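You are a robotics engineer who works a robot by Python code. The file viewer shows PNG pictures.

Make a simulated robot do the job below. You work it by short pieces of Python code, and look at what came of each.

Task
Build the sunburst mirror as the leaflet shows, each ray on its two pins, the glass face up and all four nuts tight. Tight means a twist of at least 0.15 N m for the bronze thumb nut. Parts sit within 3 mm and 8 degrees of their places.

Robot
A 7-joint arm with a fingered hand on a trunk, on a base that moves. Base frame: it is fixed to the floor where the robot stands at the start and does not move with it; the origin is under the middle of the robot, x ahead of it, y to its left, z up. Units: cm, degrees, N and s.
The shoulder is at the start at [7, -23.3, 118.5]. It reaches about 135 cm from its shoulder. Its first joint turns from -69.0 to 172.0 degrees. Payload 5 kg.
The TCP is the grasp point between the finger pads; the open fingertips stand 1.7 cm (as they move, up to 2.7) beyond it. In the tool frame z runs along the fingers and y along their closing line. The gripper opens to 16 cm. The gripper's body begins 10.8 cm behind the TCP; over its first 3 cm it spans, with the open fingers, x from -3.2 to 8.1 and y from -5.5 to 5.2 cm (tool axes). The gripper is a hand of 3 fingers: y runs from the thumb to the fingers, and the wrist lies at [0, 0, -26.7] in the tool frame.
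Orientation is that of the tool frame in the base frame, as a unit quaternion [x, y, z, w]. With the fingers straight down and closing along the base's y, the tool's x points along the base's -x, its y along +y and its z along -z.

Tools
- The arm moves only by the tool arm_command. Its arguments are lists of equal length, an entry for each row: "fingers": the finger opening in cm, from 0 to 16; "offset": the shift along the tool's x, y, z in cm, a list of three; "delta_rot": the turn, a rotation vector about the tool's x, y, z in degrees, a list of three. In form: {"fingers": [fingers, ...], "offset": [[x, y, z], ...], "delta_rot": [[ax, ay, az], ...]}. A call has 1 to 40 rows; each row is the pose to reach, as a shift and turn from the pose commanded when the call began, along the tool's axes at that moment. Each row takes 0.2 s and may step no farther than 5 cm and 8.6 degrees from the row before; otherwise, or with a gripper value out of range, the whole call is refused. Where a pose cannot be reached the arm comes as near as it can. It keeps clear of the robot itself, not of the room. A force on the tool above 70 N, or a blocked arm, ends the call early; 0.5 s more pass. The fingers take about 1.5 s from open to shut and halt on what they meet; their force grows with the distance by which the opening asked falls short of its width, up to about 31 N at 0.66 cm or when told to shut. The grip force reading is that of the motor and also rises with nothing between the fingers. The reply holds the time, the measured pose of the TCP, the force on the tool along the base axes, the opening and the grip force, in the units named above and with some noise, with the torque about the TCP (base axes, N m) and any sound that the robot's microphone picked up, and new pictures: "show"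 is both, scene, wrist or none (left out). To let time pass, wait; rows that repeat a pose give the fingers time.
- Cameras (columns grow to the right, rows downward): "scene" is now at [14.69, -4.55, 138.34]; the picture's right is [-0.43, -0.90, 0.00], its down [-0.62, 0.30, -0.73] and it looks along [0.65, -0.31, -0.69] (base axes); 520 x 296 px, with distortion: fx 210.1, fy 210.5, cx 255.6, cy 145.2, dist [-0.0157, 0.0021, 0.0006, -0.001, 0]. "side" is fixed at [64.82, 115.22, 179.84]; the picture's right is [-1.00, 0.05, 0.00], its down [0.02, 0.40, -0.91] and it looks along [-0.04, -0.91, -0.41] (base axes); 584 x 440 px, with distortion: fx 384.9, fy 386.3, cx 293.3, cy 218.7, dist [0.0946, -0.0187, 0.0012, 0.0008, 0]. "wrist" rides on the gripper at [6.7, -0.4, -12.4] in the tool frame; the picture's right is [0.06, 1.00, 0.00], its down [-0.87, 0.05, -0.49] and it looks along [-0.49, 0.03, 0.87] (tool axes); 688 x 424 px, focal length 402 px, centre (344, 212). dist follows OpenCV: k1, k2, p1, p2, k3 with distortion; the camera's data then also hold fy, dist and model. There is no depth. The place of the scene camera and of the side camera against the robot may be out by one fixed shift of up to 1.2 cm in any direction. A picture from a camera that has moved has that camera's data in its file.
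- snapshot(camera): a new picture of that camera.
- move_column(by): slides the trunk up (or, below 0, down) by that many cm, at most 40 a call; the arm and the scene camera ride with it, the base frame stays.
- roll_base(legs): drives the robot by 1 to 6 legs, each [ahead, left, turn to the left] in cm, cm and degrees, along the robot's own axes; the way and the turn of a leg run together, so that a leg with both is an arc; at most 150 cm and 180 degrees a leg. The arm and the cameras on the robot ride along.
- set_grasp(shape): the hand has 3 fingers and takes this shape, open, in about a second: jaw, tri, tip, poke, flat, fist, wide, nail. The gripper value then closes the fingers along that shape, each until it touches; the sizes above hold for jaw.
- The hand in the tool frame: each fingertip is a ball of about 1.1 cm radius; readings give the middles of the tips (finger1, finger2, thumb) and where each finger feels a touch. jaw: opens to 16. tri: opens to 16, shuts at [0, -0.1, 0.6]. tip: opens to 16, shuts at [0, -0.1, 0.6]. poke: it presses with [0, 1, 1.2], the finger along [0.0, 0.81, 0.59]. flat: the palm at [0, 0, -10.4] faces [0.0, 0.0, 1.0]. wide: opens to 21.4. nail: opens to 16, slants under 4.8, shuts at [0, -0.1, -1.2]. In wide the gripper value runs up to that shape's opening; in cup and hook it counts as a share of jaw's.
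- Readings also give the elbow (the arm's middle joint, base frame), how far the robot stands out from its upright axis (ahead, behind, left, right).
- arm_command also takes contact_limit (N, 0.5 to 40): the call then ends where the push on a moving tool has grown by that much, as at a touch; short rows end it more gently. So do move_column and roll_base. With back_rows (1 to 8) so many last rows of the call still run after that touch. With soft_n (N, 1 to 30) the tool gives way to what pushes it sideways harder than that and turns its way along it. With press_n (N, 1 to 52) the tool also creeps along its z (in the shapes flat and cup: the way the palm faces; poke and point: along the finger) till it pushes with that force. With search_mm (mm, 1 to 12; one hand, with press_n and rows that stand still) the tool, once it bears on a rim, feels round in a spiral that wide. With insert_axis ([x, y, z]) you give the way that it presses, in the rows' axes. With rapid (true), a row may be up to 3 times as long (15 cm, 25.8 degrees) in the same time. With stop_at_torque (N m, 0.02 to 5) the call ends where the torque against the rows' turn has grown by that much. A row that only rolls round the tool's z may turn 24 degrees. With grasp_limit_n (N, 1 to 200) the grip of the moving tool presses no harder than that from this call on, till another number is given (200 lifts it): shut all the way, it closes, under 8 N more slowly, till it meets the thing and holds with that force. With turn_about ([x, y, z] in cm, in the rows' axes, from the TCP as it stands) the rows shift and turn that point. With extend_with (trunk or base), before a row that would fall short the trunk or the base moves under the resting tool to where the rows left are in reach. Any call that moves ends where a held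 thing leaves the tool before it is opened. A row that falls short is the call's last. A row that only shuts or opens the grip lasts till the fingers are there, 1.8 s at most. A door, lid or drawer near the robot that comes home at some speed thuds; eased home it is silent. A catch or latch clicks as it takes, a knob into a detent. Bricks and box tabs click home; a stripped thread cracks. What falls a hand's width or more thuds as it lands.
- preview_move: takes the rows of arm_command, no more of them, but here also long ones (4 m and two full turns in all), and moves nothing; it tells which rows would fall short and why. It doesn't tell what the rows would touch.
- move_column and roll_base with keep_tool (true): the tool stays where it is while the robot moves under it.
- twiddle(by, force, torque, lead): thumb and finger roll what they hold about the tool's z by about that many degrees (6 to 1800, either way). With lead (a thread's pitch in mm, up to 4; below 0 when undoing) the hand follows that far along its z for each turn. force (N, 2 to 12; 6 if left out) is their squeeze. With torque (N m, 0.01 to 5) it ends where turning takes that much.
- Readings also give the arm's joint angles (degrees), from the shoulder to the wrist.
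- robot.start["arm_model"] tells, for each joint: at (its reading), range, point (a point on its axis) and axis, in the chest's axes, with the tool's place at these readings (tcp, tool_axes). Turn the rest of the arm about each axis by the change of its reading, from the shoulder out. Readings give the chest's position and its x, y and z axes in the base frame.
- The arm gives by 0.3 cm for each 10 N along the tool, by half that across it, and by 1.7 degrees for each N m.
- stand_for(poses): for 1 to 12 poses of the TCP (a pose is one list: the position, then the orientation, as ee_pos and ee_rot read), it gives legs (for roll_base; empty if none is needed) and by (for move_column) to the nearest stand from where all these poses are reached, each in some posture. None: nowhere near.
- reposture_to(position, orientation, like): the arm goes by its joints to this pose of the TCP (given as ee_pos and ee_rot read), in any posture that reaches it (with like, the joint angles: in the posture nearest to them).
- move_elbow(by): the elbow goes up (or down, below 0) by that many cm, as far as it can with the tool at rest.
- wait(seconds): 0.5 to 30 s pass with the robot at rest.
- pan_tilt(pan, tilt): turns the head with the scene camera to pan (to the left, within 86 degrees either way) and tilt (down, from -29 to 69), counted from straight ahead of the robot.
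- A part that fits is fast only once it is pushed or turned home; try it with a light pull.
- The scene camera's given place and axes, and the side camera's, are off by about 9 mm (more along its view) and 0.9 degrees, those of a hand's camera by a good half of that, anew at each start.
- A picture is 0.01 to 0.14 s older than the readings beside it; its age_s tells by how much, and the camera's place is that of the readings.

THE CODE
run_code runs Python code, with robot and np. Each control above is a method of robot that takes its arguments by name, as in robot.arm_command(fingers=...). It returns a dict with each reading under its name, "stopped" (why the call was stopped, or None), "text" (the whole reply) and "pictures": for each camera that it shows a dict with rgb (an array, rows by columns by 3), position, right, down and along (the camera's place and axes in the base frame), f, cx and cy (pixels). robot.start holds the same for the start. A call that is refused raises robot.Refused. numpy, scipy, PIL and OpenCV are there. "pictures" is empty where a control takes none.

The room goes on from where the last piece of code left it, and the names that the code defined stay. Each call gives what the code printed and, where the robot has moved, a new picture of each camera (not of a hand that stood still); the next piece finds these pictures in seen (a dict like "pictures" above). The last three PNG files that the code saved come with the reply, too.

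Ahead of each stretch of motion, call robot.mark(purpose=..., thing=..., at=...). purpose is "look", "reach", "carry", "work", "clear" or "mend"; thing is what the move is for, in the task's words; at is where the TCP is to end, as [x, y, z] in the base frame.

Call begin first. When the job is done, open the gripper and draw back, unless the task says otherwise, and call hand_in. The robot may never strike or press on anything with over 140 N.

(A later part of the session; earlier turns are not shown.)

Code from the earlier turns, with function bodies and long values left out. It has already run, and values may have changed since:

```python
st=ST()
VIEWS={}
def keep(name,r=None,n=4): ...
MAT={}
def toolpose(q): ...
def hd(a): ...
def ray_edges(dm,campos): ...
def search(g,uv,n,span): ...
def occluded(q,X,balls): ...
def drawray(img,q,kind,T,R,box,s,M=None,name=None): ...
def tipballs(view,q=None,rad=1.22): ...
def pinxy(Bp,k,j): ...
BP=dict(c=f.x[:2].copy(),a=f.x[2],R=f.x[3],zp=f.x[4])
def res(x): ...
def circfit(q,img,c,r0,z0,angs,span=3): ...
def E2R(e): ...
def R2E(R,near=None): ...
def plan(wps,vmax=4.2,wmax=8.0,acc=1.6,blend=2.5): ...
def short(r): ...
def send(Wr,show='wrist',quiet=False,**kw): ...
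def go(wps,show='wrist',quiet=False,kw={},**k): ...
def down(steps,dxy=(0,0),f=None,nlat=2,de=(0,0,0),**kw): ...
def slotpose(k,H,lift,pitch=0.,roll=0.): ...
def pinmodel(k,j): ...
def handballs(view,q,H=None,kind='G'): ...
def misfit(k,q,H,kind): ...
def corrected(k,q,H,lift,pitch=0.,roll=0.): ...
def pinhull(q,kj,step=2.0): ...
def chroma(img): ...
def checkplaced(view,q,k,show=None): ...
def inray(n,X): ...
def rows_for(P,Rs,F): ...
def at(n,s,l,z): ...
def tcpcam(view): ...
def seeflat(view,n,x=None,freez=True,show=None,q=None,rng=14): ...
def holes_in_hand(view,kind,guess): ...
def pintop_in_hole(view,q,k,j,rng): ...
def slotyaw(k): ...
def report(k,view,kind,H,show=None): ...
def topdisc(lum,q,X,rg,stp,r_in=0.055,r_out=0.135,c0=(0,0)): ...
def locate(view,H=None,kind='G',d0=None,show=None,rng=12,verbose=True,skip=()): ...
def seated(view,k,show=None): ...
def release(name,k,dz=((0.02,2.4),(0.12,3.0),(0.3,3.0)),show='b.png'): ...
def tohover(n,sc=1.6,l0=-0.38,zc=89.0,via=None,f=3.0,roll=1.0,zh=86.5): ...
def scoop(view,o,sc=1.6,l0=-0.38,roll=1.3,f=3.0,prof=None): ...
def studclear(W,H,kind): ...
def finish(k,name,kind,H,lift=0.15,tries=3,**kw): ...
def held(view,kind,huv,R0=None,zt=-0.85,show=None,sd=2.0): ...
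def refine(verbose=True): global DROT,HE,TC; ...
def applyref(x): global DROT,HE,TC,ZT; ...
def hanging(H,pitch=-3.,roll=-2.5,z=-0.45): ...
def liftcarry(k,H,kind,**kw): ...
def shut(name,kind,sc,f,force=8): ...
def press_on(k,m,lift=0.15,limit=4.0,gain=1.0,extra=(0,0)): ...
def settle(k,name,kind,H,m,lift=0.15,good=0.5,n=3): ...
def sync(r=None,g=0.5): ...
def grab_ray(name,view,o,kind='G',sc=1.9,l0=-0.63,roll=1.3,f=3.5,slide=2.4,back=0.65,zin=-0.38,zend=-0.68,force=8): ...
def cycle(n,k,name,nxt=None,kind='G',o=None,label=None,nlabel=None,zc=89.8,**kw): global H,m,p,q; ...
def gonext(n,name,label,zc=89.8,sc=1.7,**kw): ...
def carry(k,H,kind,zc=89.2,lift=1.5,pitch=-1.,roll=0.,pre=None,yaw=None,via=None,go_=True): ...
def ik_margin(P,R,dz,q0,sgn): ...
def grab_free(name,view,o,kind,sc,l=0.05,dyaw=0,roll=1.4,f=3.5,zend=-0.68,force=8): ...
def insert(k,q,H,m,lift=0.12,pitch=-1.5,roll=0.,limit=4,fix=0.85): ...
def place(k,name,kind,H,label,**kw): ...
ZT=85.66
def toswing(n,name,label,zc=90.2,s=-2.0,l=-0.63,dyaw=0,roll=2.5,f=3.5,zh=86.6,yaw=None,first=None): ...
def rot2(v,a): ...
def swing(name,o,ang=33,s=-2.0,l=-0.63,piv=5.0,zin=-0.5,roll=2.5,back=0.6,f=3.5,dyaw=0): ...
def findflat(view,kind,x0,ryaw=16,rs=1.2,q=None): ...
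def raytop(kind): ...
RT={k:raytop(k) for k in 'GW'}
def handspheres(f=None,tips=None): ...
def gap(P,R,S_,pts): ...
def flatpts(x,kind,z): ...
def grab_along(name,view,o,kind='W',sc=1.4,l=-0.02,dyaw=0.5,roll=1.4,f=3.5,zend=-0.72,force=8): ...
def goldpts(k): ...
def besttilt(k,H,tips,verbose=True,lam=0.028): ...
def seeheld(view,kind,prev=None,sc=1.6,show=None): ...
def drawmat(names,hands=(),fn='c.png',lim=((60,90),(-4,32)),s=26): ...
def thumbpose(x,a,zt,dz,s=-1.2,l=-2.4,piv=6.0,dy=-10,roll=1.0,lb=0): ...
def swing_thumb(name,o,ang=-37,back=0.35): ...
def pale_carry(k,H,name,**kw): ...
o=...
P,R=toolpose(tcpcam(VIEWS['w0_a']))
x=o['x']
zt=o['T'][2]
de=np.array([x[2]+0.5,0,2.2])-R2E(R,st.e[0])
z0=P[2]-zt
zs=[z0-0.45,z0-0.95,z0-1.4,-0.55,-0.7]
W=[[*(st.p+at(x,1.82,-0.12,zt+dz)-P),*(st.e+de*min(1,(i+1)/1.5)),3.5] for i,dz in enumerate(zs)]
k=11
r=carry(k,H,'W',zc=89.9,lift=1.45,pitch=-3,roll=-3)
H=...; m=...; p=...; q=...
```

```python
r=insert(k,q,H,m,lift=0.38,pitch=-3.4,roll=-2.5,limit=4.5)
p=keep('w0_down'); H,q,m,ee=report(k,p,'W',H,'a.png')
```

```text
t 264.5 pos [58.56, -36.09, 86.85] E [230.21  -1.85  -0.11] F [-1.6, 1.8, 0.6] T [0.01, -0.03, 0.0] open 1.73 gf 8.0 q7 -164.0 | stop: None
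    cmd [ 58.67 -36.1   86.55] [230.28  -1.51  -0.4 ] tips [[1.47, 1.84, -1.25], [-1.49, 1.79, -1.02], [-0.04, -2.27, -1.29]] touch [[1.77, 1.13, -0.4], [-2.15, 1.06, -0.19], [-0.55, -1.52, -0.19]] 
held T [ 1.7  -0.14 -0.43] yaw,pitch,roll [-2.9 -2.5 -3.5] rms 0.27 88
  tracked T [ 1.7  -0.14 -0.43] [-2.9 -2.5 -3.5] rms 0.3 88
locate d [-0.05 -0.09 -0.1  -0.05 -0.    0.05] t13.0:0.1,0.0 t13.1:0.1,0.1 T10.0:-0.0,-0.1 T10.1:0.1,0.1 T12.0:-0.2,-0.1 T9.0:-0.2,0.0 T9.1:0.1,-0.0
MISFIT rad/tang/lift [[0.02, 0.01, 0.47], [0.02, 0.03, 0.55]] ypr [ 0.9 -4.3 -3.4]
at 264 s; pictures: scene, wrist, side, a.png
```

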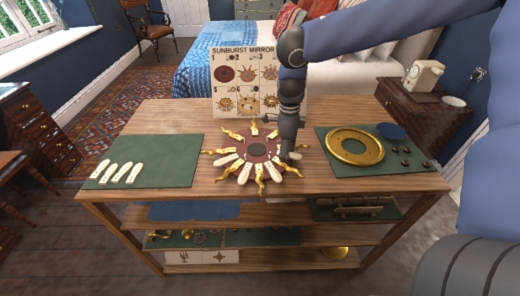

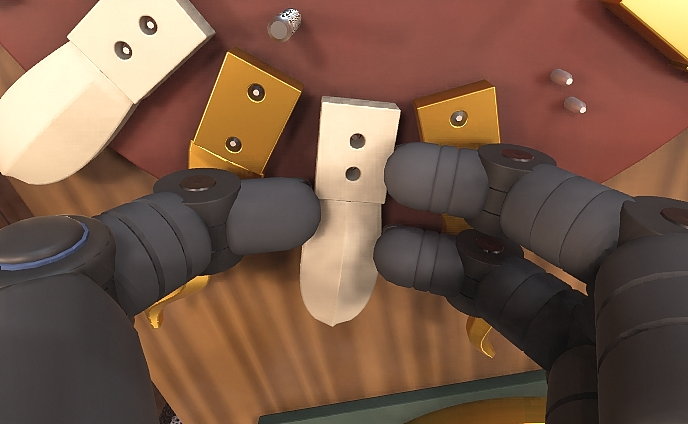

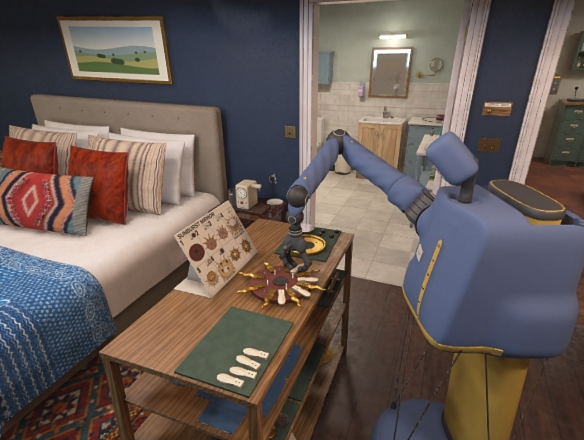

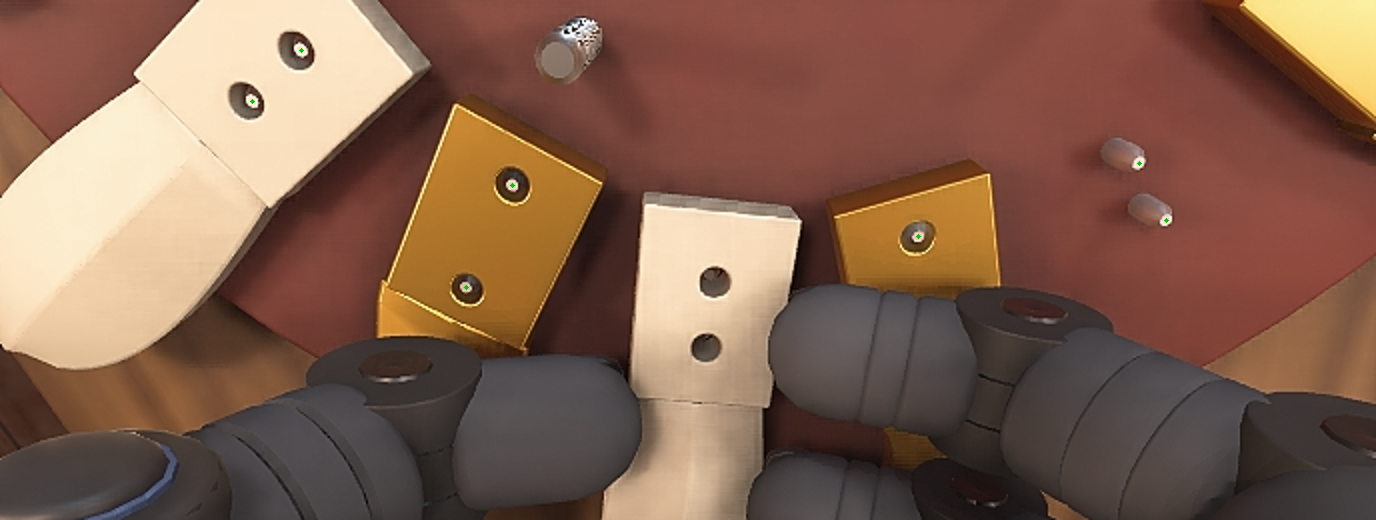

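```python
robot.mark(purpose='clear',thing='pale ray',at=[*map(float,st.p[:2]),87.1])
o=release('w0_rel',11,dz=((0.0,2.3),(0.15,2.8),(0.45,3.0)))
x=MAT['W4']; S_=handspheres(3.5); pts=np.concatenate([flatpts(MAT[n],'W',ZT) for n in ('W5','W6')])
for s_ in (-2,-2.3):
  for a in (0,8,16,24,33,38):
    v=np.array([5,0])+rot2([s_-5,-0.63],a); P=at(x,v[0],v[1],ZT-0.5); print(s_,a,gap(P,E2R([x[2]+a,0,2.5]),S_,pts))
for a in (24,27,30,33):
    v=np.array([6,0])+rot2([-6,0],a); xg=np.r_[at(x,v[0],v[1],0)[:2],x[2]+a]
    print('swing',a,'grab gap',gap(at(xg,1.8,0,ZT-0.72),E2R([xg[2],0,1.4]),S_,pts),'tip gap',np.linalg.norm(flatpts(xg,'W',ZT)[:,None,:2]-pts[None,:,:2],axis=2).min().round(2))
```

```text
t 265.8 pos [58.48, -36.18, 87.21] E [230.16  -1.74  -0.06] F [0.1, -0.4, 0.1] T [0.01, -0.04, 0.01] open 2.82 gf 0.0 q7 -163.9 | stop: None
    cmd [ 58.67 -36.1   87.  ] [230.28  -1.51  -0.4 ] tips [[1.5, 2.52, -1.2], [-1.47, 2.57, -1.12], [0.05, -2.67, -1.3]] touch None 
locate d [-0.03 -0.09 -0.08  0.01  0.05  0.05] t13.0:-0.0,0.0 t13.1:0.1,0.1 T10.0:-0.1,-0.0 T10.1:0.1,-0.0 T12.0:-0.1,-0.1 T9.0:-0.1,-0.0 T9.1:0.1,0.0
slot 11 radial 0.03 tang 0.00 lift 0.12 ypr [ 1.4 -0.6 -0.1] rms 0.2 98
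-2 0 [1.6  0.32 6.73]
-2 8 [2.28 0.65 7.53]
-2 16 [3.09 1.14 8.21]
-2 24 [4.   1.81 8.65]
-2 33 [5.09 2.73 8.96]
-2 38 [5.7  3.26 9.09]
-2.3 0 [1.85 0.35 6.8 ]
-2.3 8 [2.54 0.69 7.63]
-2.3 16 [3.34 1.24 8.35]
-2.3 24 [4.26 1.97 8.86]
-2.3 33 [5.36 2.93 9.2 ]
-2.3 38 [5.97 3.47 9.33]
swing 24 grab gap [1.12 0.17 6.04] tip gap 1.12
swing 27 grab gap [1.42 0.26 6.12] tip gap 1.14
swing 30 grab gap [1.75 0.38 6.19] tip gap 1.15
swing 33 grab gap [2.07 0.52 6.26] tip gap 1.16
at 266 s; pictures: scene, wrist, side, b.png
```

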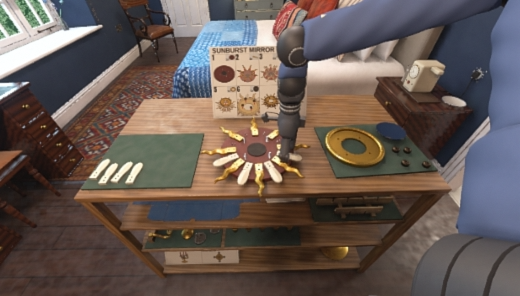

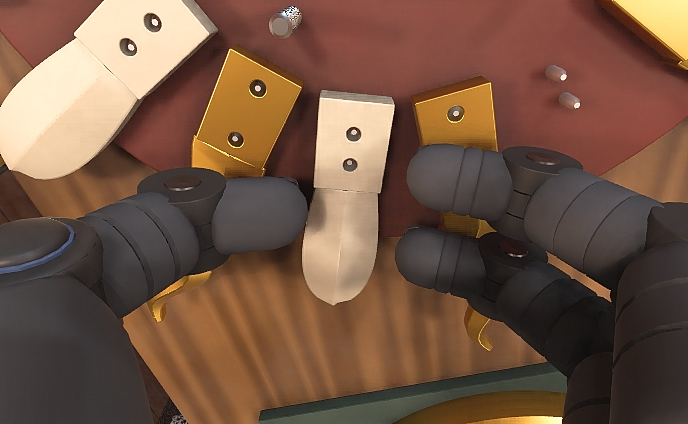

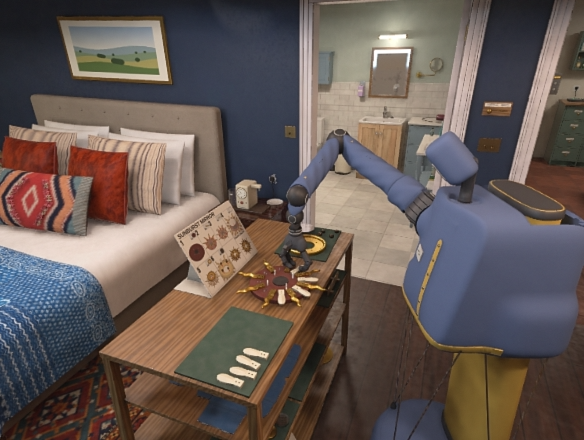

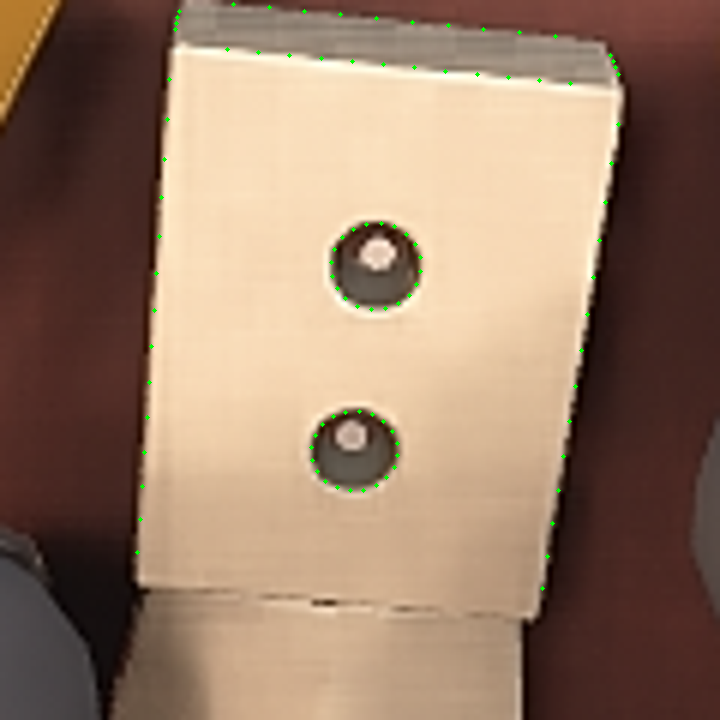

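```python
o=toswing('W4','w4','pale ray',s=-2.15)
```

```text
t 273.2 pos [69.8, 15.02, 86.63] E [-24.49  -0.05   2.47] F [0.1, -0.7, -0.6] T [0.02, 0.02, 0.01] open 3.34 gf 0.0 q7 117.4 | stop: None
    cmd [69.76 14.98 86.6 ] [-24.35   0.     2.5 ] tips [[1.46, 2.78, -1.19], [-1.55, 2.79, -1.1], [-0.01, -2.91, -1.28]] touch None 
W4 at [ 72.05  14.6  -24.23] z 85.74 moved [ 0.07 -0.07  0.12] rms 0.22 98
at 273 s; pictures: scene, wrist, side
```

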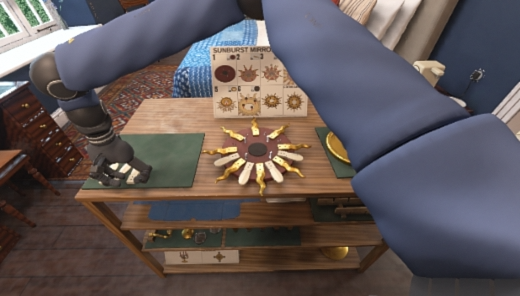

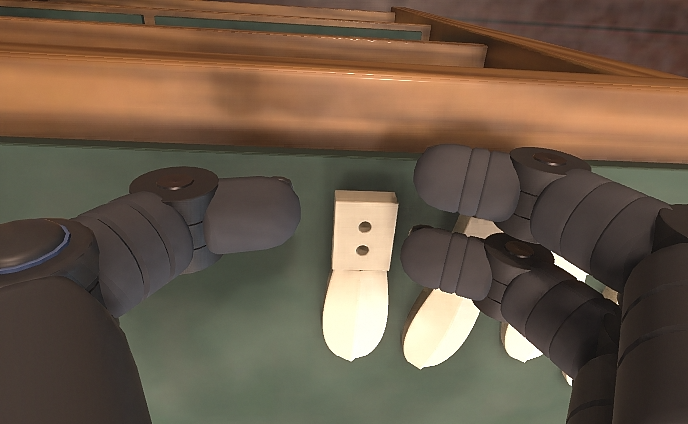

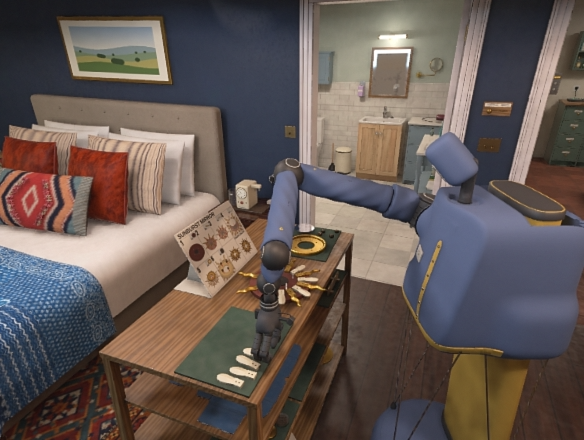

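```python
robot.mark(purpose='work',thing='pale ray',at=[69.7,10.5,85.2])
xg=swing('w4',o,ang=35,s=-2.15,piv=5.8,back=0.5); o=findflat(VIEWS['w4_b'],'W',xg)
print('grab',gap(at(o['x'],1.82,0,ZT-0.72),E2R([o['x'][2],0,1.4]),S_,pts))
```

```text
t 276.7 pos [69.68, 10.68, 85.33] E [10.79 -0.12  2.52] F [0.1, -0.7, 0.2] T [0.0, -0.01, 0.01] open 3.34 gf 0.1 q7 81.7 | stop: None
    cmd [69.51 10.57 85.21] [10.91  0.05  2.53] tips [[1.46, 2.78, -1.19], [-1.55, 2.79, -1.1], [-0.01, -2.91, -1.28]] touch None 
coarse 90 [ 0.16  0.16 -3.5 ]
W at [71.72 11.29 10.29] z 85.83 moved [-0.08 -0.01  3.02] rms 0.26 98
grab [2.05 0.46 6.04]
at 277 s; pictures: scene, wrist, side
```

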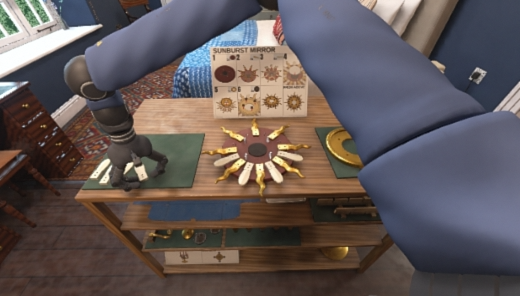

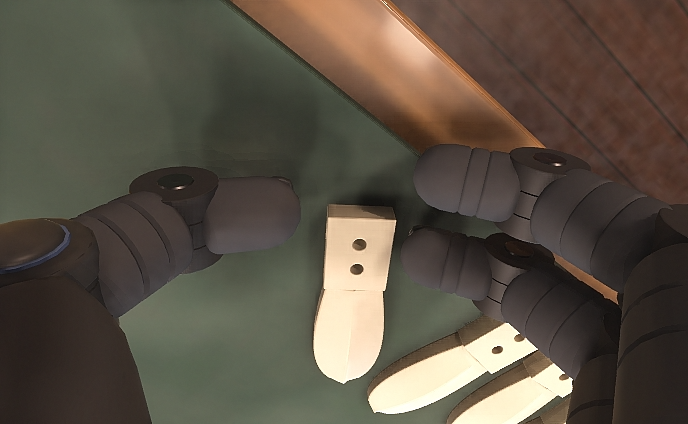

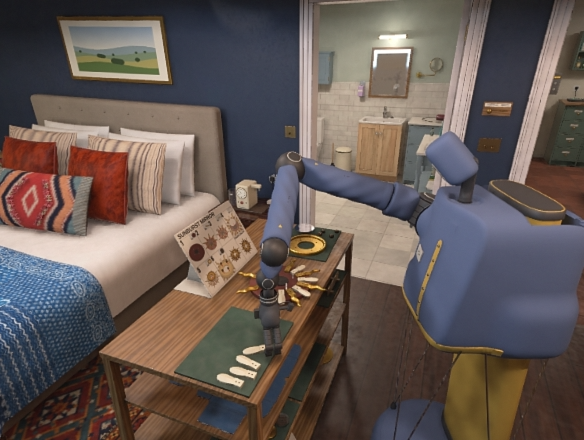

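```python
robot.mark(purpose='reach',thing='pale ray',at=[*map(float,at(o['x'],1.82,0,85.0))])
H=grab_along('w4',VIEWS['w4_b'],o,sc=1.82); k=3
if H is not None:
    H,q,m,ee=pale_carry(k,H,'w4')
```

```text
t 278.4 pos [73.37, 11.62, 85.17] E [10.79  0.08  1.62] F [1.0, 1.1, -0.3] T [0.0, 0.04, 0.01] open 3.34 gf 0.1 q7 77.7 | stop: None
    cmd [73.35 11.49 84.99] [10.9   0.17  1.4 ] tips [[1.46, 2.78, -1.19], [-1.55, 2.79, -1.1], [-0.01, -2.91, -1.28]] touch None 
t 280.8 pos [73.43, 11.62, 84.78] E [10.79  0.07  1.73] F [0.0, -0.3, 3.9] T [0.0, -0.03, -0.04] open 1.92 gf 8.0 q7 77.6 | stop: None
    cmd [73.35 11.49 84.78] [10.9   0.17  1.4 ] tips [[1.53, 1.89, -1.21], [-1.44, 1.95, -1.17], [-0.02, -2.26, -1.45]] touch [[1.62, 1.11, -0.88], [-1.66, 1.18, -0.49], [-0.4, -1.42, -0.4]] 
held T [ 1.78 -0.13 -0.79] yaw,pitch,roll [-2.7 -0.7 -0.9] rms 0.23 88
grasp ok
carry z 89.4 stud gap 1.86 rows 15 every row is in reach
t 284.3 pos [73.03, -19.91, 87.94] E [48.93  2.    0.03] F [-0.6, -1.2, 0.0] T [0.02, -0.01, -0.02] open 1.77 gf 5.4 q7 22.6 | stop: None
    cmd [ 73.12 -19.86  87.84] [49.02  1.49  0.27] tips [[1.48, 1.78, -1.18], [-1.58, 1.92, -1.15], [0.05, -2.34, -1.3]] touch [[1.92, 1.07, -0.32], [-2.04, 1.25, -0.19], [-0.63, -1.54, -0.24]] 
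held T [ 1.81 -0.12 -0.5 ] yaw,pitch,roll [-2.2 -4.8 -6.1] rms 0.28 89
locate d [ 0.01  0.03  0.03 -0.01  0.03  0.01] t1.0:-0.1,-0.0 t1.1:0.0,0.0 T2.0:-0.0,0.0 T2.1:0.1,0.0 T4.0:-0.1,-0.1 T5.0:-0.0,0.0 T5.1:0.1,0.0
MISFIT rad/tang/lift [[-0.13, 0.08, 1.72], [-0.13, 0.08, 1.77]] ypr [ 0.4 -2.8 -6.1]
at 284 s; pictures: scene, wrist, side, a.png
```

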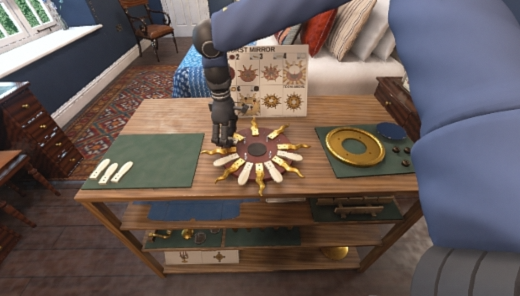

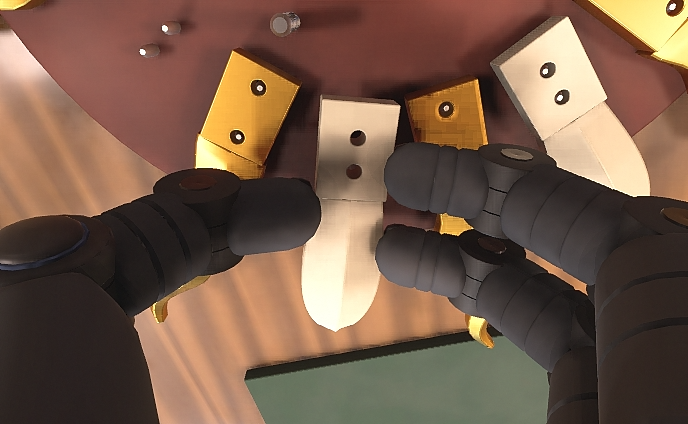

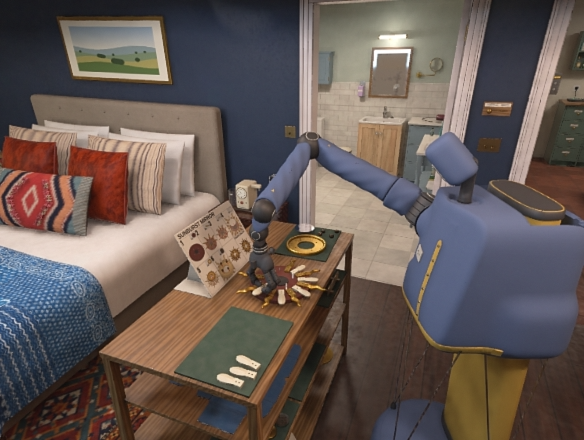

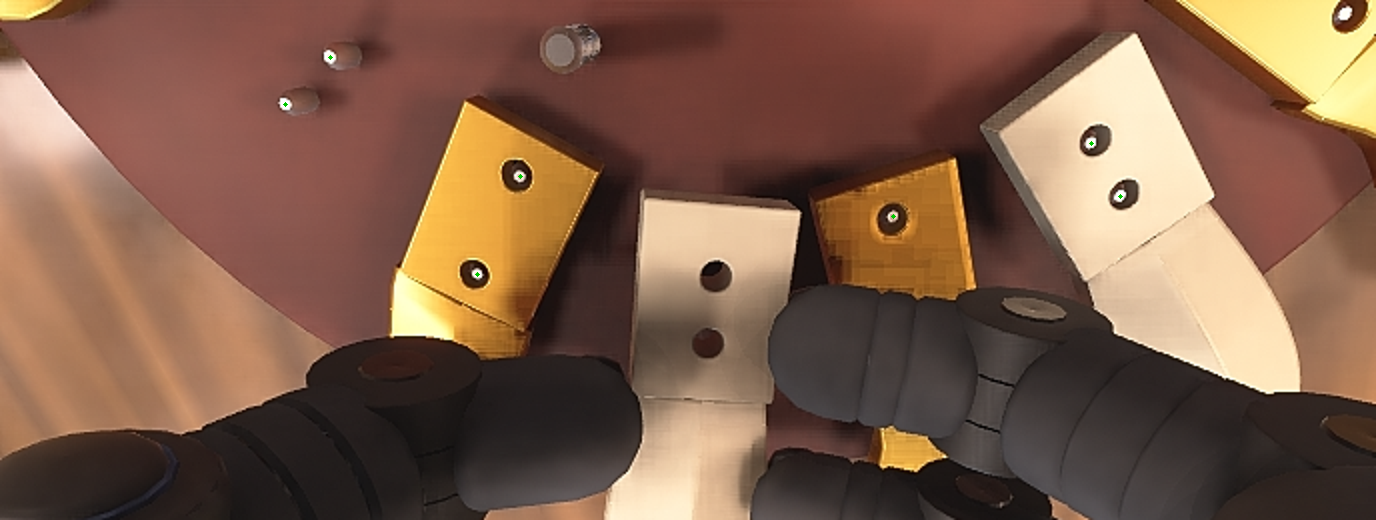

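```python
r=insert(k,q,H,m,lift=0.38,pitch=-3.5,roll=-5.5,limit=4.5)
p=keep('w4_down'); H,q,m,ee=report(k,p,'W',H,'a.png')
```

```text
t 286.8 pos [73.23, -19.77, 86.58] E [49.04  1.2   0.67] F [-1.9, -1.4, 2.0] T [0.04, 0.04, 0.01] open 1.74 gf 7.4 q7 22.3 | stop: None
    cmd [ 73.28 -19.83  86.5 ] [48.65  0.84  0.78] tips [[1.48, 1.78, -1.18], [-1.58, 1.92, -1.15], [0.04, -2.14, -1.37]] touch [[1.71, 1.43, -0.33], [-2.09, 1.18, -0.19], [-0.63, -1.44, -0.19]] 
held T [ 1.81 -0.12 -0.49] yaw,pitch,roll [-1.7 -4.2 -6.9] rms 0.21 87
  tracked T [ 1.81 -0.12 -0.5 ] [-1.6 -4.2 -7.1] rms 0.19 87
locate d [-0.08 -0.06 -0.1  -0.03 -0.03  0.05] t1.0:-0.1,-0.1 t1.1:-0.1,0.0 T2.0:0.1,0.1 T2.1:0.1,0.0 T4.0:0.0,-0.1 T5.0:-0.1,0.0 T5.1:0.0,0.1
MISFIT rad/tang/lift [[0.05, -0.06, 0.36], [0.04, -0.04, 0.42]] ypr [ 0.9 -3.  -6.5]
at 287 s; pictures: scene, wrist, side, a.png
```

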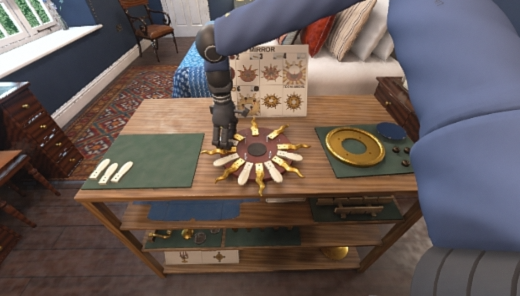

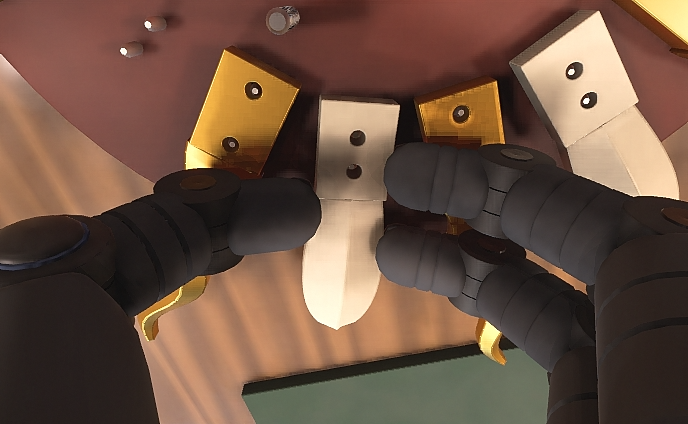

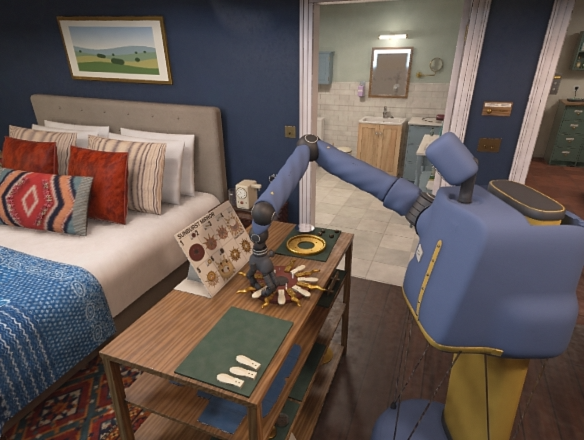

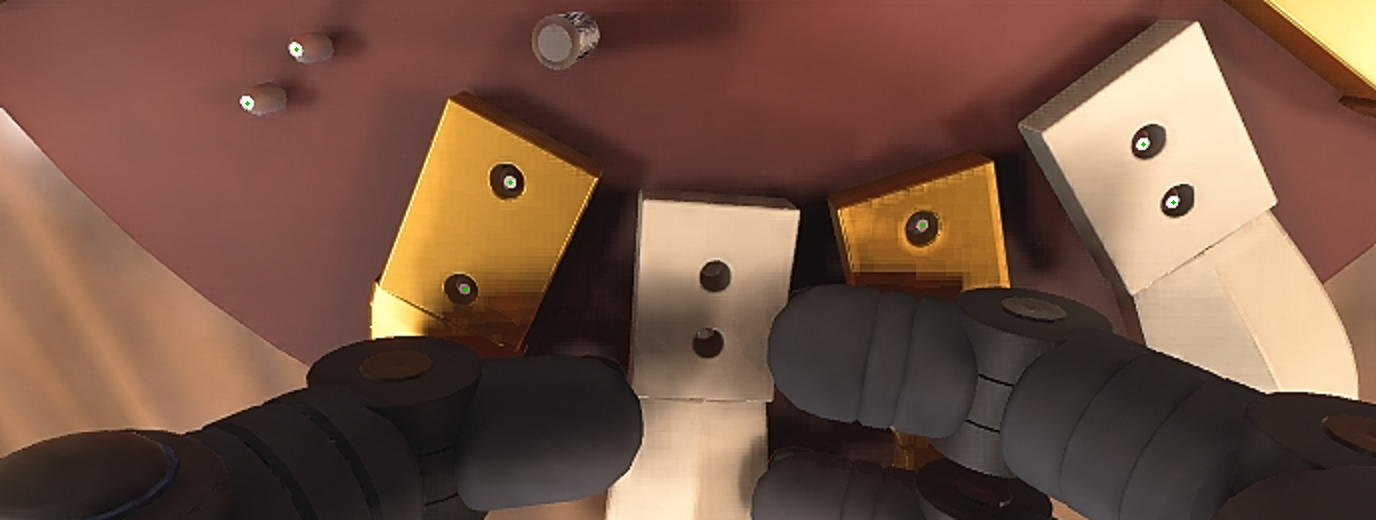

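```python
robot.mark(purpose='clear',thing='pale ray',at=[*map(float,st.p[:2]),87.1])
o=release('w4_rel',3,dz=((0.08,2.3),(0.28,2.8),(0.55,3.0)))
x=MAT['W5']; S_=handspheres(3.45); pts=np.concatenate([flatpts(MAT[n],'W',ZT) for n in ('W6','W7')]); own=flatpts(x,'W',ZT)
hw=lambda s: RT['W'][np.abs(RT['W'][:,0]-s)<0.2][:,1].max()
print([(s,round(hw(s),2),round(RT['W'][(np.abs(RT['W'][:,0]-s)<0.2)&(RT['W'][:,1]>hw(s)-0.05)][:,2].max(),2)) for s in np.arange(-1,7.2,1.0)])
res=[]
for s2 in (2,3,4,5,6):
  for dy in (-30,-20,-10,0,10,20,30):
    for pit in (0,8,16):
      for rl_ in (2.5,):
        E=[x[2]+dy,pit,rl_]; Rr=E2R(E); t2=Rr.apply([-1.5,2.78,-1.15]); t1=Rr.apply([1.5,2.78,-1.15])
        P=at(x,s2,hw(s2)+0.95+0.7*abs(np.sin(np.radians(dy))),ZT+0.7)-t2
        g=gap(P,Rr,S_,pts); g2=gap(P,Rr,S_,own); l1=inray('W5',P+t1)[0]; z1=(P+t1)[2]-ZT
        ok1=z1>1.5 or l1[1]-hw(max(-1.5,l1[0]))>0.9
        res.append((round(g.min(),2),s2,dy,pit,g.tolist(),g2.tolist(),l1.round(2).tolist(),round(z1,2),ok1))
for a in sorted([a for a in res if a[-1]],reverse=True)[:12]: print(a)
print([a for a in res if a[2]==0 and a[3]==0])
```

```text
t 288.1 pos [73.27, -19.83, 87.14] E [49.04  1.15  0.52] F [0.3, -0.2, 0.3] T [0.03, 0.0, -0.04] open 2.83 gf 0.1 q7 22.3 | stop: None
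    cmd [ 73.28 -19.83  87.05] [48.65  0.84  0.78] tips [[1.48, 2.61, -1.09], [-1.52, 2.55, -1.07], [0.05, -2.72, -1.25]] touch None 
locate d [-0.05 -0.01 -0.08 -0.07 -0.05  0.05] t1.0:-0.0,-0.1 t1.1:-0.0,0.0 T2.0:-0.0,0.0 T2.1:0.1,0.0 T4.0:0.0,-0.0 T5.0:0.0,0.1 T5.1:-0.1,-0.0
slot 3 radial 0.03 tang -0.02 lift 0.13 ypr [ 0.7 -0.1 -0.5] rms 0.21 95
[(np.float64(-1.0), np.float64(1.2), np.float64(0.0)), (np.float64(0.0), np.float64(1.2), np.float64(0.0)), (np.float64(1.0), np.float64(1.2), np.float64(0.0)), (np.float64(2.0), np.float64(1.27), np.float64(-0.15)), (np.float64(3.0), np.float64(1.41), np.float64(-0.2)), (np.float64(4.0), np.float64(1.53), np.float64(-0.24)), (np.float64(5.0), np.float64(1.54), np.float64(-0.28)), (np.float64(6.0), np.float64(1.37), np.float64(-0.31)), (np.float64(7.0), np.float64(0.83), np.float64(-0.36))]
(np.float64(0.83), 6, 0, 16, [0.87, 0.83, 5.78], [0.87, 0.28, 1.17], [3.12, 2.32], np.float64(1.53), np.True_)
(np.float64(0.69), 6, 10, 16, [0.95, 0.69, 6.07], [0.72, 0.36, 1.27], [3.16, 1.94], np.float64(1.53), np.True_)
(np.float64(0.67), 6, -10, 16, [0.67, 0.9, 5.15], [1.21, 0.36, 0.82], [3.16, 2.94], np.float64(1.53), np.True_)
(np.float64(0.58), 6, 20, 16, [1.06, 0.58, 6.28], [0.57, 0.45, 1.36], [3.29, 1.57], np.float64(1.53), np.True_)
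(np.float64(0.48), 6, 0, 8, [0.48, 0.81, 5.74], [0.52, 0.28, 1.05], [3.03, 2.32], np.float64(1.12), np.True_)
(np.float64(0.47), 6, 30, 16, [1.21, 0.47, 6.41], [0.42, 0.53, 1.47], [3.5, 1.23], np.float64(1.53), np.True_)
(np.float64(0.46), 6, -20, 16, [0.46, 0.93, 4.43], [1.63, 0.44, 0.45], [3.29, 3.54], np.float64(1.53), np.True_)
(np.float64(0.4), 5, 0, 16, [0.67, 0.4, 5.43], [1.0, 0.28, 1.05], [2.12, 2.49], np.float64(1.53), np.True_)
(np.float64(0.4), 5, -10, 16, [0.48, 0.4, 4.85], [1.4, 0.37, 0.77], [2.16, 3.11], np.float64(1.53), np.True_)
(np.float64(0.32), 5, 10, 16, [0.78, 0.32, 5.66], [0.8, 0.37, 1.06], [2.16, 2.11], np.float64(1.53), np.True_)
(np.float64(0.3), 6, -30, 16, [0.3, 0.91, 3.6], [2.07, 0.52, 0.09], [3.5, 4.11], np.float64(1.53), np.True_)
(np.float64(0.29), 5, 0, 8, [0.29, 0.4, 5.39], [0.68, 0.28, 0.94], [2.03, 2.49], np.float64(1.12), np.True_)
[(np.float64(-0.33), 2, 0, 0, [-0.33, -0.01, 5.12], [0.15, 0.2, 1.28], [-1.0, 2.22], np.float64(0.7), np.True_), (np.float64(-0.28), 3, 0, 0, [-0.28, 0.06, 5.23], [0.26, 0.23, 1.15], [-0.0, 2.36], np.float64(0.7), np.True_), (np.float64(-0.12), 4, 0, 0, [-0.12, 0.19, 5.24], [0.37, 0.26, 0.96], [1.0, 2.48], np.float64(0.7), np.True_), (np.float64(-0.1), 5, 0, 0, [-0.1, 0.39, 5.36], [0.4, 0.28, 0.84], [2.0, 2.49], np.float64(0.7), np.True_), (np.float64(0.08), 6, 0, 0, [0.08, 0.78, 5.71], [0.19, 0.28, 0.96], [3.0, 2.32], np.float64(0.7), np.True_)]
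at 288 s; pictures: scene, wrist, side, b.png
```

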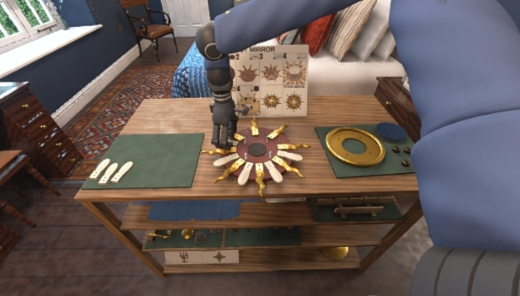

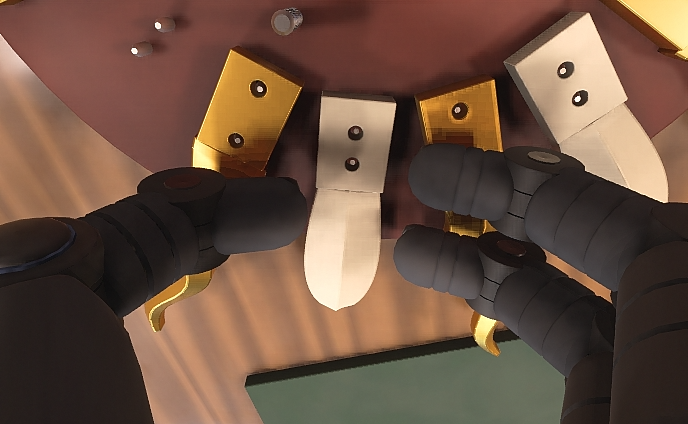

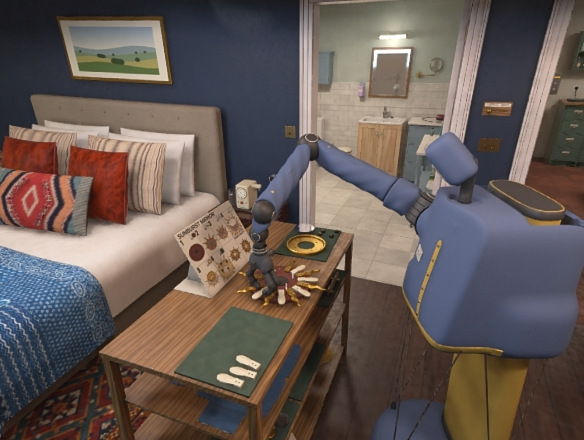

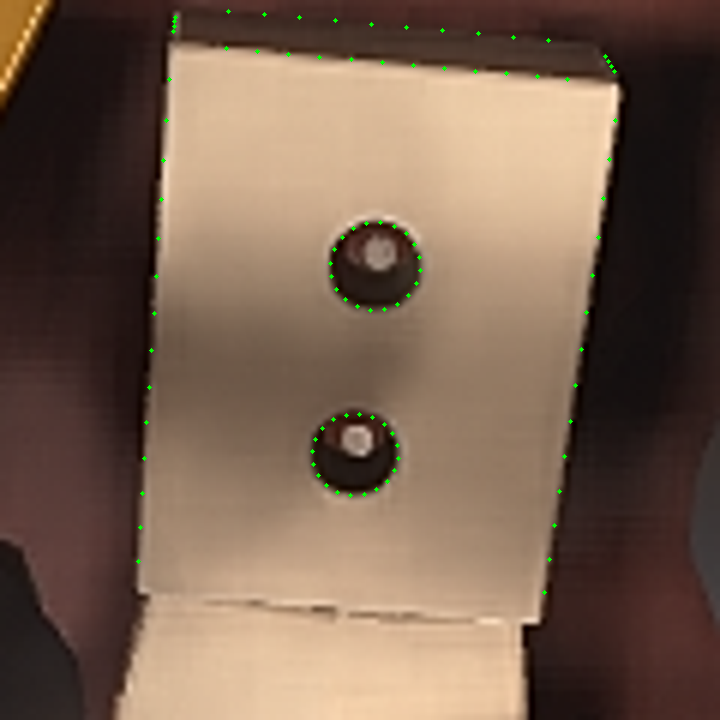

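```python
def f2pose(x,s2,l2,z2,dy=3,pit=16,rl_=6.0):
    E=np.array([x[2]+dy,pit,rl_]); return at(x,s2,l2,z2)-E2R(E).apply([-1.5,2.78,-1.15]),E
for s2 in (2.8,3.2,3.6):
  for pit,rl_ in ((16,6),(18,7)):
    P,E=f2pose(x,s2,hw(s2)+1.0,ZT+0.7,pit=pit,rl_=rl_); Rr=E2R(E)
    print(s2,pit,gap(P,Rr,S_,pts),gap(P,Rr,S_,own),(P+Rr.apply([[1.5,2.78,-1.15],[0,-2.88,-1.32]]))[:,2]-ZT,inray('W5',P+Rr.apply([[1.5,2.78,-1.15],[0,-2.88,-1.32]])).round(2).tolist())
for t in (1.5,2,2.5,3):
  for a in (0,-8):
    v=np.array([3,-t])+rot2([-3,0],a); xg=np.r_[at(x,v[0],v[1],0)[:2],x[2]+a]
    print('push',t,a,'grab gap',gap(at(xg,1.82,0,ZT-0.72),E2R([xg[2],0,1.4]),S_,pts))
P,E=f2pose(x,3.3,hw(3.3)+1.0,ZT+2.3); sync()
W=plan([(*st.p[:2],89.6,*st.e,3.5),(*(P[:2]+[-0.3,-1.0]),89.6,*E,3.5),(*P,*E,3.5)],acc=1.5,blend=1.6,wmax=8.4)
print(len(W),robot.preview_move(**rows_for([w[:3] for w in W],[E2R(w[3:6]) for w in W],W[:,6]))['text'][:200]); print(P,E)
```

```text
2.8 16 [0.52 0.09 5.28] [0.76 0.25 1.21] [1.527 0.707] [[-0.08, 2.23], [1.54, -3.34]]
2.8 18 [0.62 0.09 5.26] [0.84 0.25 1.19] [1.627 0.668] [[-0.05, 2.24], [1.51, -3.33]]
3.2 16 [0.54 0.12 5.29] [0.79 0.27 1.15] [1.527 0.707] [[0.32, 2.29], [1.94, -3.28]]
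3.2 18 [0.64 0.12 5.27] [0.87 0.27 1.13] [1.627 0.668] [[0.35, 2.29], [1.91, -3.27]]
3.6 16 [0.62 0.14 5.28] [0.82 0.28 1.05] [1.527 0.707] [[0.72, 2.34], [2.34, -3.23]]
3.6 18 [0.73 0.15 5.26] [0.9  0.28 1.03] [1.627 0.668] [[0.75, 2.34], [2.31, -3.22]]
push 1.5 0 grab gap [-0.06  0.29  6.37]
push 1.5 -8 grab gap [-0.04  0.42  6.09]
push 2 0 grab gap [0.1  0.47 6.86]
push 2 -8 grab gap [0.17 0.61 6.57]
push 2.5 0 grab gap [0.28 0.66 7.34]
push 2.5 -8 grab gap [0.35 0.8  7.06]
push 3 0 grab gap [0.46 0.91 7.83]
push 3 -8 grab gap [0.52 1.08 7.54]
14 every row is in reach
fingertips at the last pose, as now bent (base frame): [[76.3, 20.4, 88.7], [78.6, 18.7, 87.9], [74.5, 15.2, 88.0]]
[75.763 17.761 86.995] [-33.576  16.      6.   ]
at 288 s; pictures: scene, wrist, side
```

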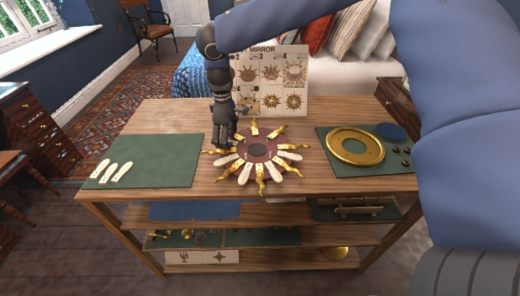

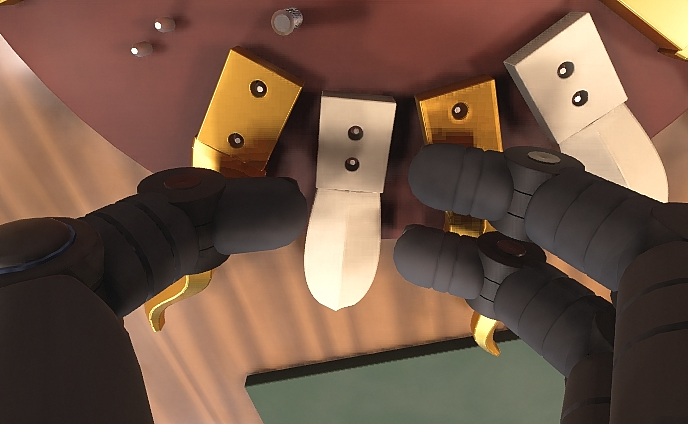

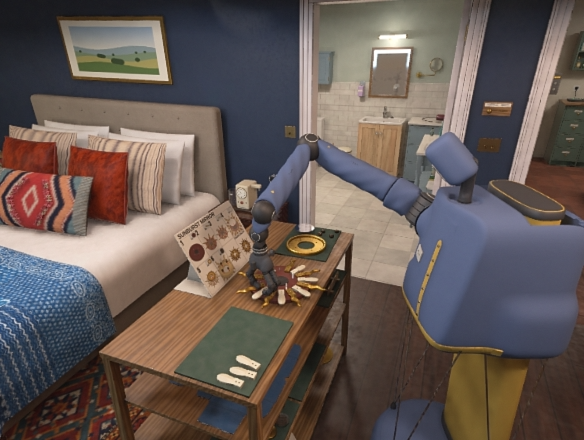

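```python
robot.mark(purpose='reach',thing='pale ray',at=[75.8,17.8,85.5])
r=send(W); p=keep('w5_a'); o=seeflat(p,'W5',show='a.png')
```

```text
t 291.3 pos [75.86, 17.64, 87.16] E [-33.77  16.09   5.86] F [0.3, -0.1, 0.8] T [0.01, -0.03, -0.01] open 3.42 gf 0.1 q7 113.6 | stop: None
    cmd [75.76 17.76 86.99] [-33.58  16.     6.  ] tips [[1.46, 2.78, -1.06], [-1.48, 2.81, -1.22], [-0.01, -2.86, -1.3]] touch None 
W5 at [ 74.56  18.89 -35.45] z 85.78 moved [-0.08 -0.05  1.13] rms 0.16 80
at 291 s; pictures: scene, wrist, side, a.png
```

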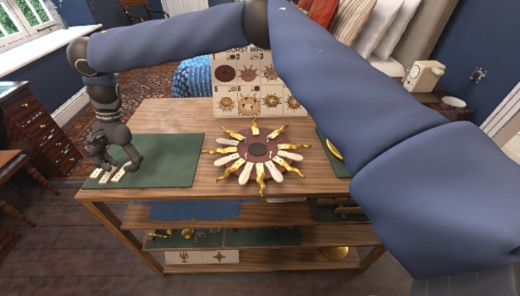

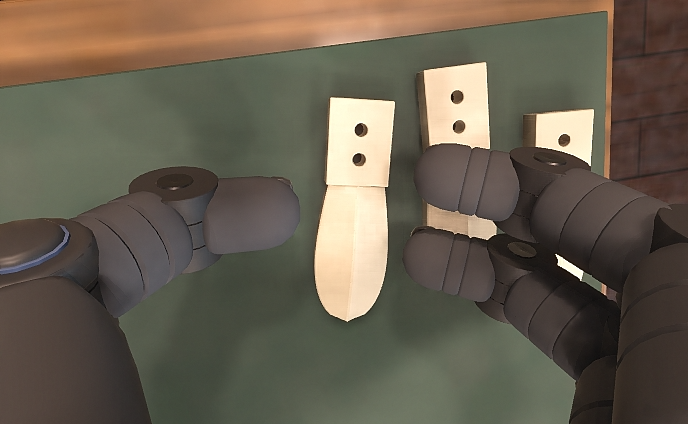

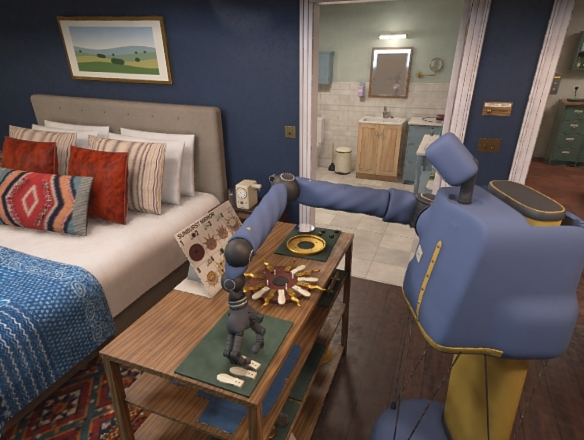

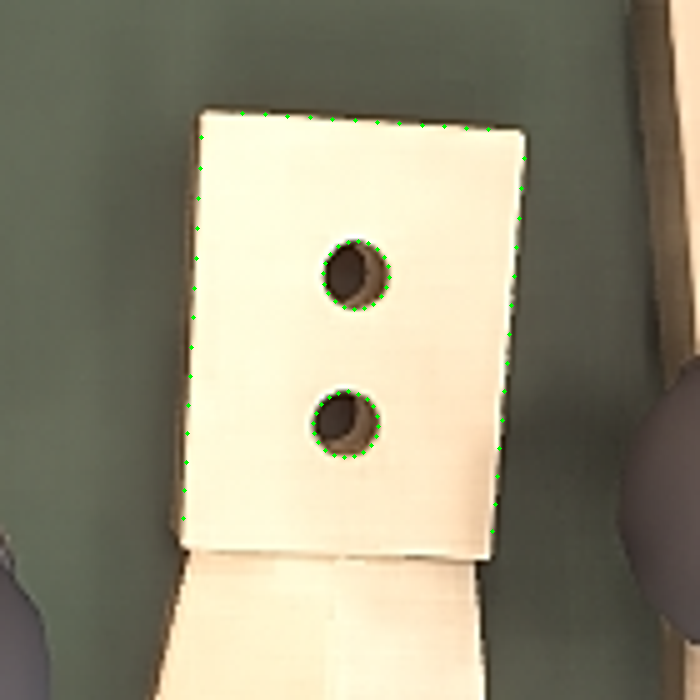

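```python
view=VIEWS['w5_a']; P0,R0=toolpose(tcpcam(view)); x=o['x']; zt=o['T'][2]; e0=R2E(R0,st.e[0]); l2=hw(3.3)+0.98
def row(l,dz,s2=3.3):
    Pn,E=f2pose(x,s2,l,zt+dz); return [*(st.p+Pn-P0),*(st.e+E-e0),3.5]
robot.mark(purpose='work',thing='pale ray',at=[74.0,15.3,85.5])
W=[row(l2,1.8),row(l2,1.3),row(l2,0.92),row(l2,0.76)]+[row(l2-d,0.74) for d in (0.3,0.75,1.25,1.75,2.25,2.75,3.1)]+[row(l2-2.75,0.76)]
r=send(W,contact_limit=10); p=keep('w5_b')
xg=np.r_[at(x,0,-2.95,0)[:2],x[2]]; o=findflat(p,'W',xg,rs=1.6)
print('grab',gap(at(o['x'],1.82,0,ZT-0.72),E2R([o['x'][2],0,1.4]),S_,pts))
```

```text
t 294.2 pos [74.07, 15.71, 85.41] E [-32.63  16.17   6.1 ] F [0.4, -0.6, 1.2] T [-0.01, 0.03, -0.01] open 3.43 gf 0.0 q7 113.7 | stop: None
    cmd [74.   15.6  85.41] [-32.26  15.91   6.14] tips [[1.46, 2.78, -1.06], [-1.48, 2.81, -1.22], [-0.01, -2.86, -1.3]] touch None 
coarse 90 [  0.64   0.88 -13.5 ]
W at [ 73.44  17.33 -42.52] z 85.76 moved [-0.04 -0.03  6.43] rms 0.12 80
grab [0.27 0.68 6.95]
at 294 s; pictures: scene, wrist, side
```

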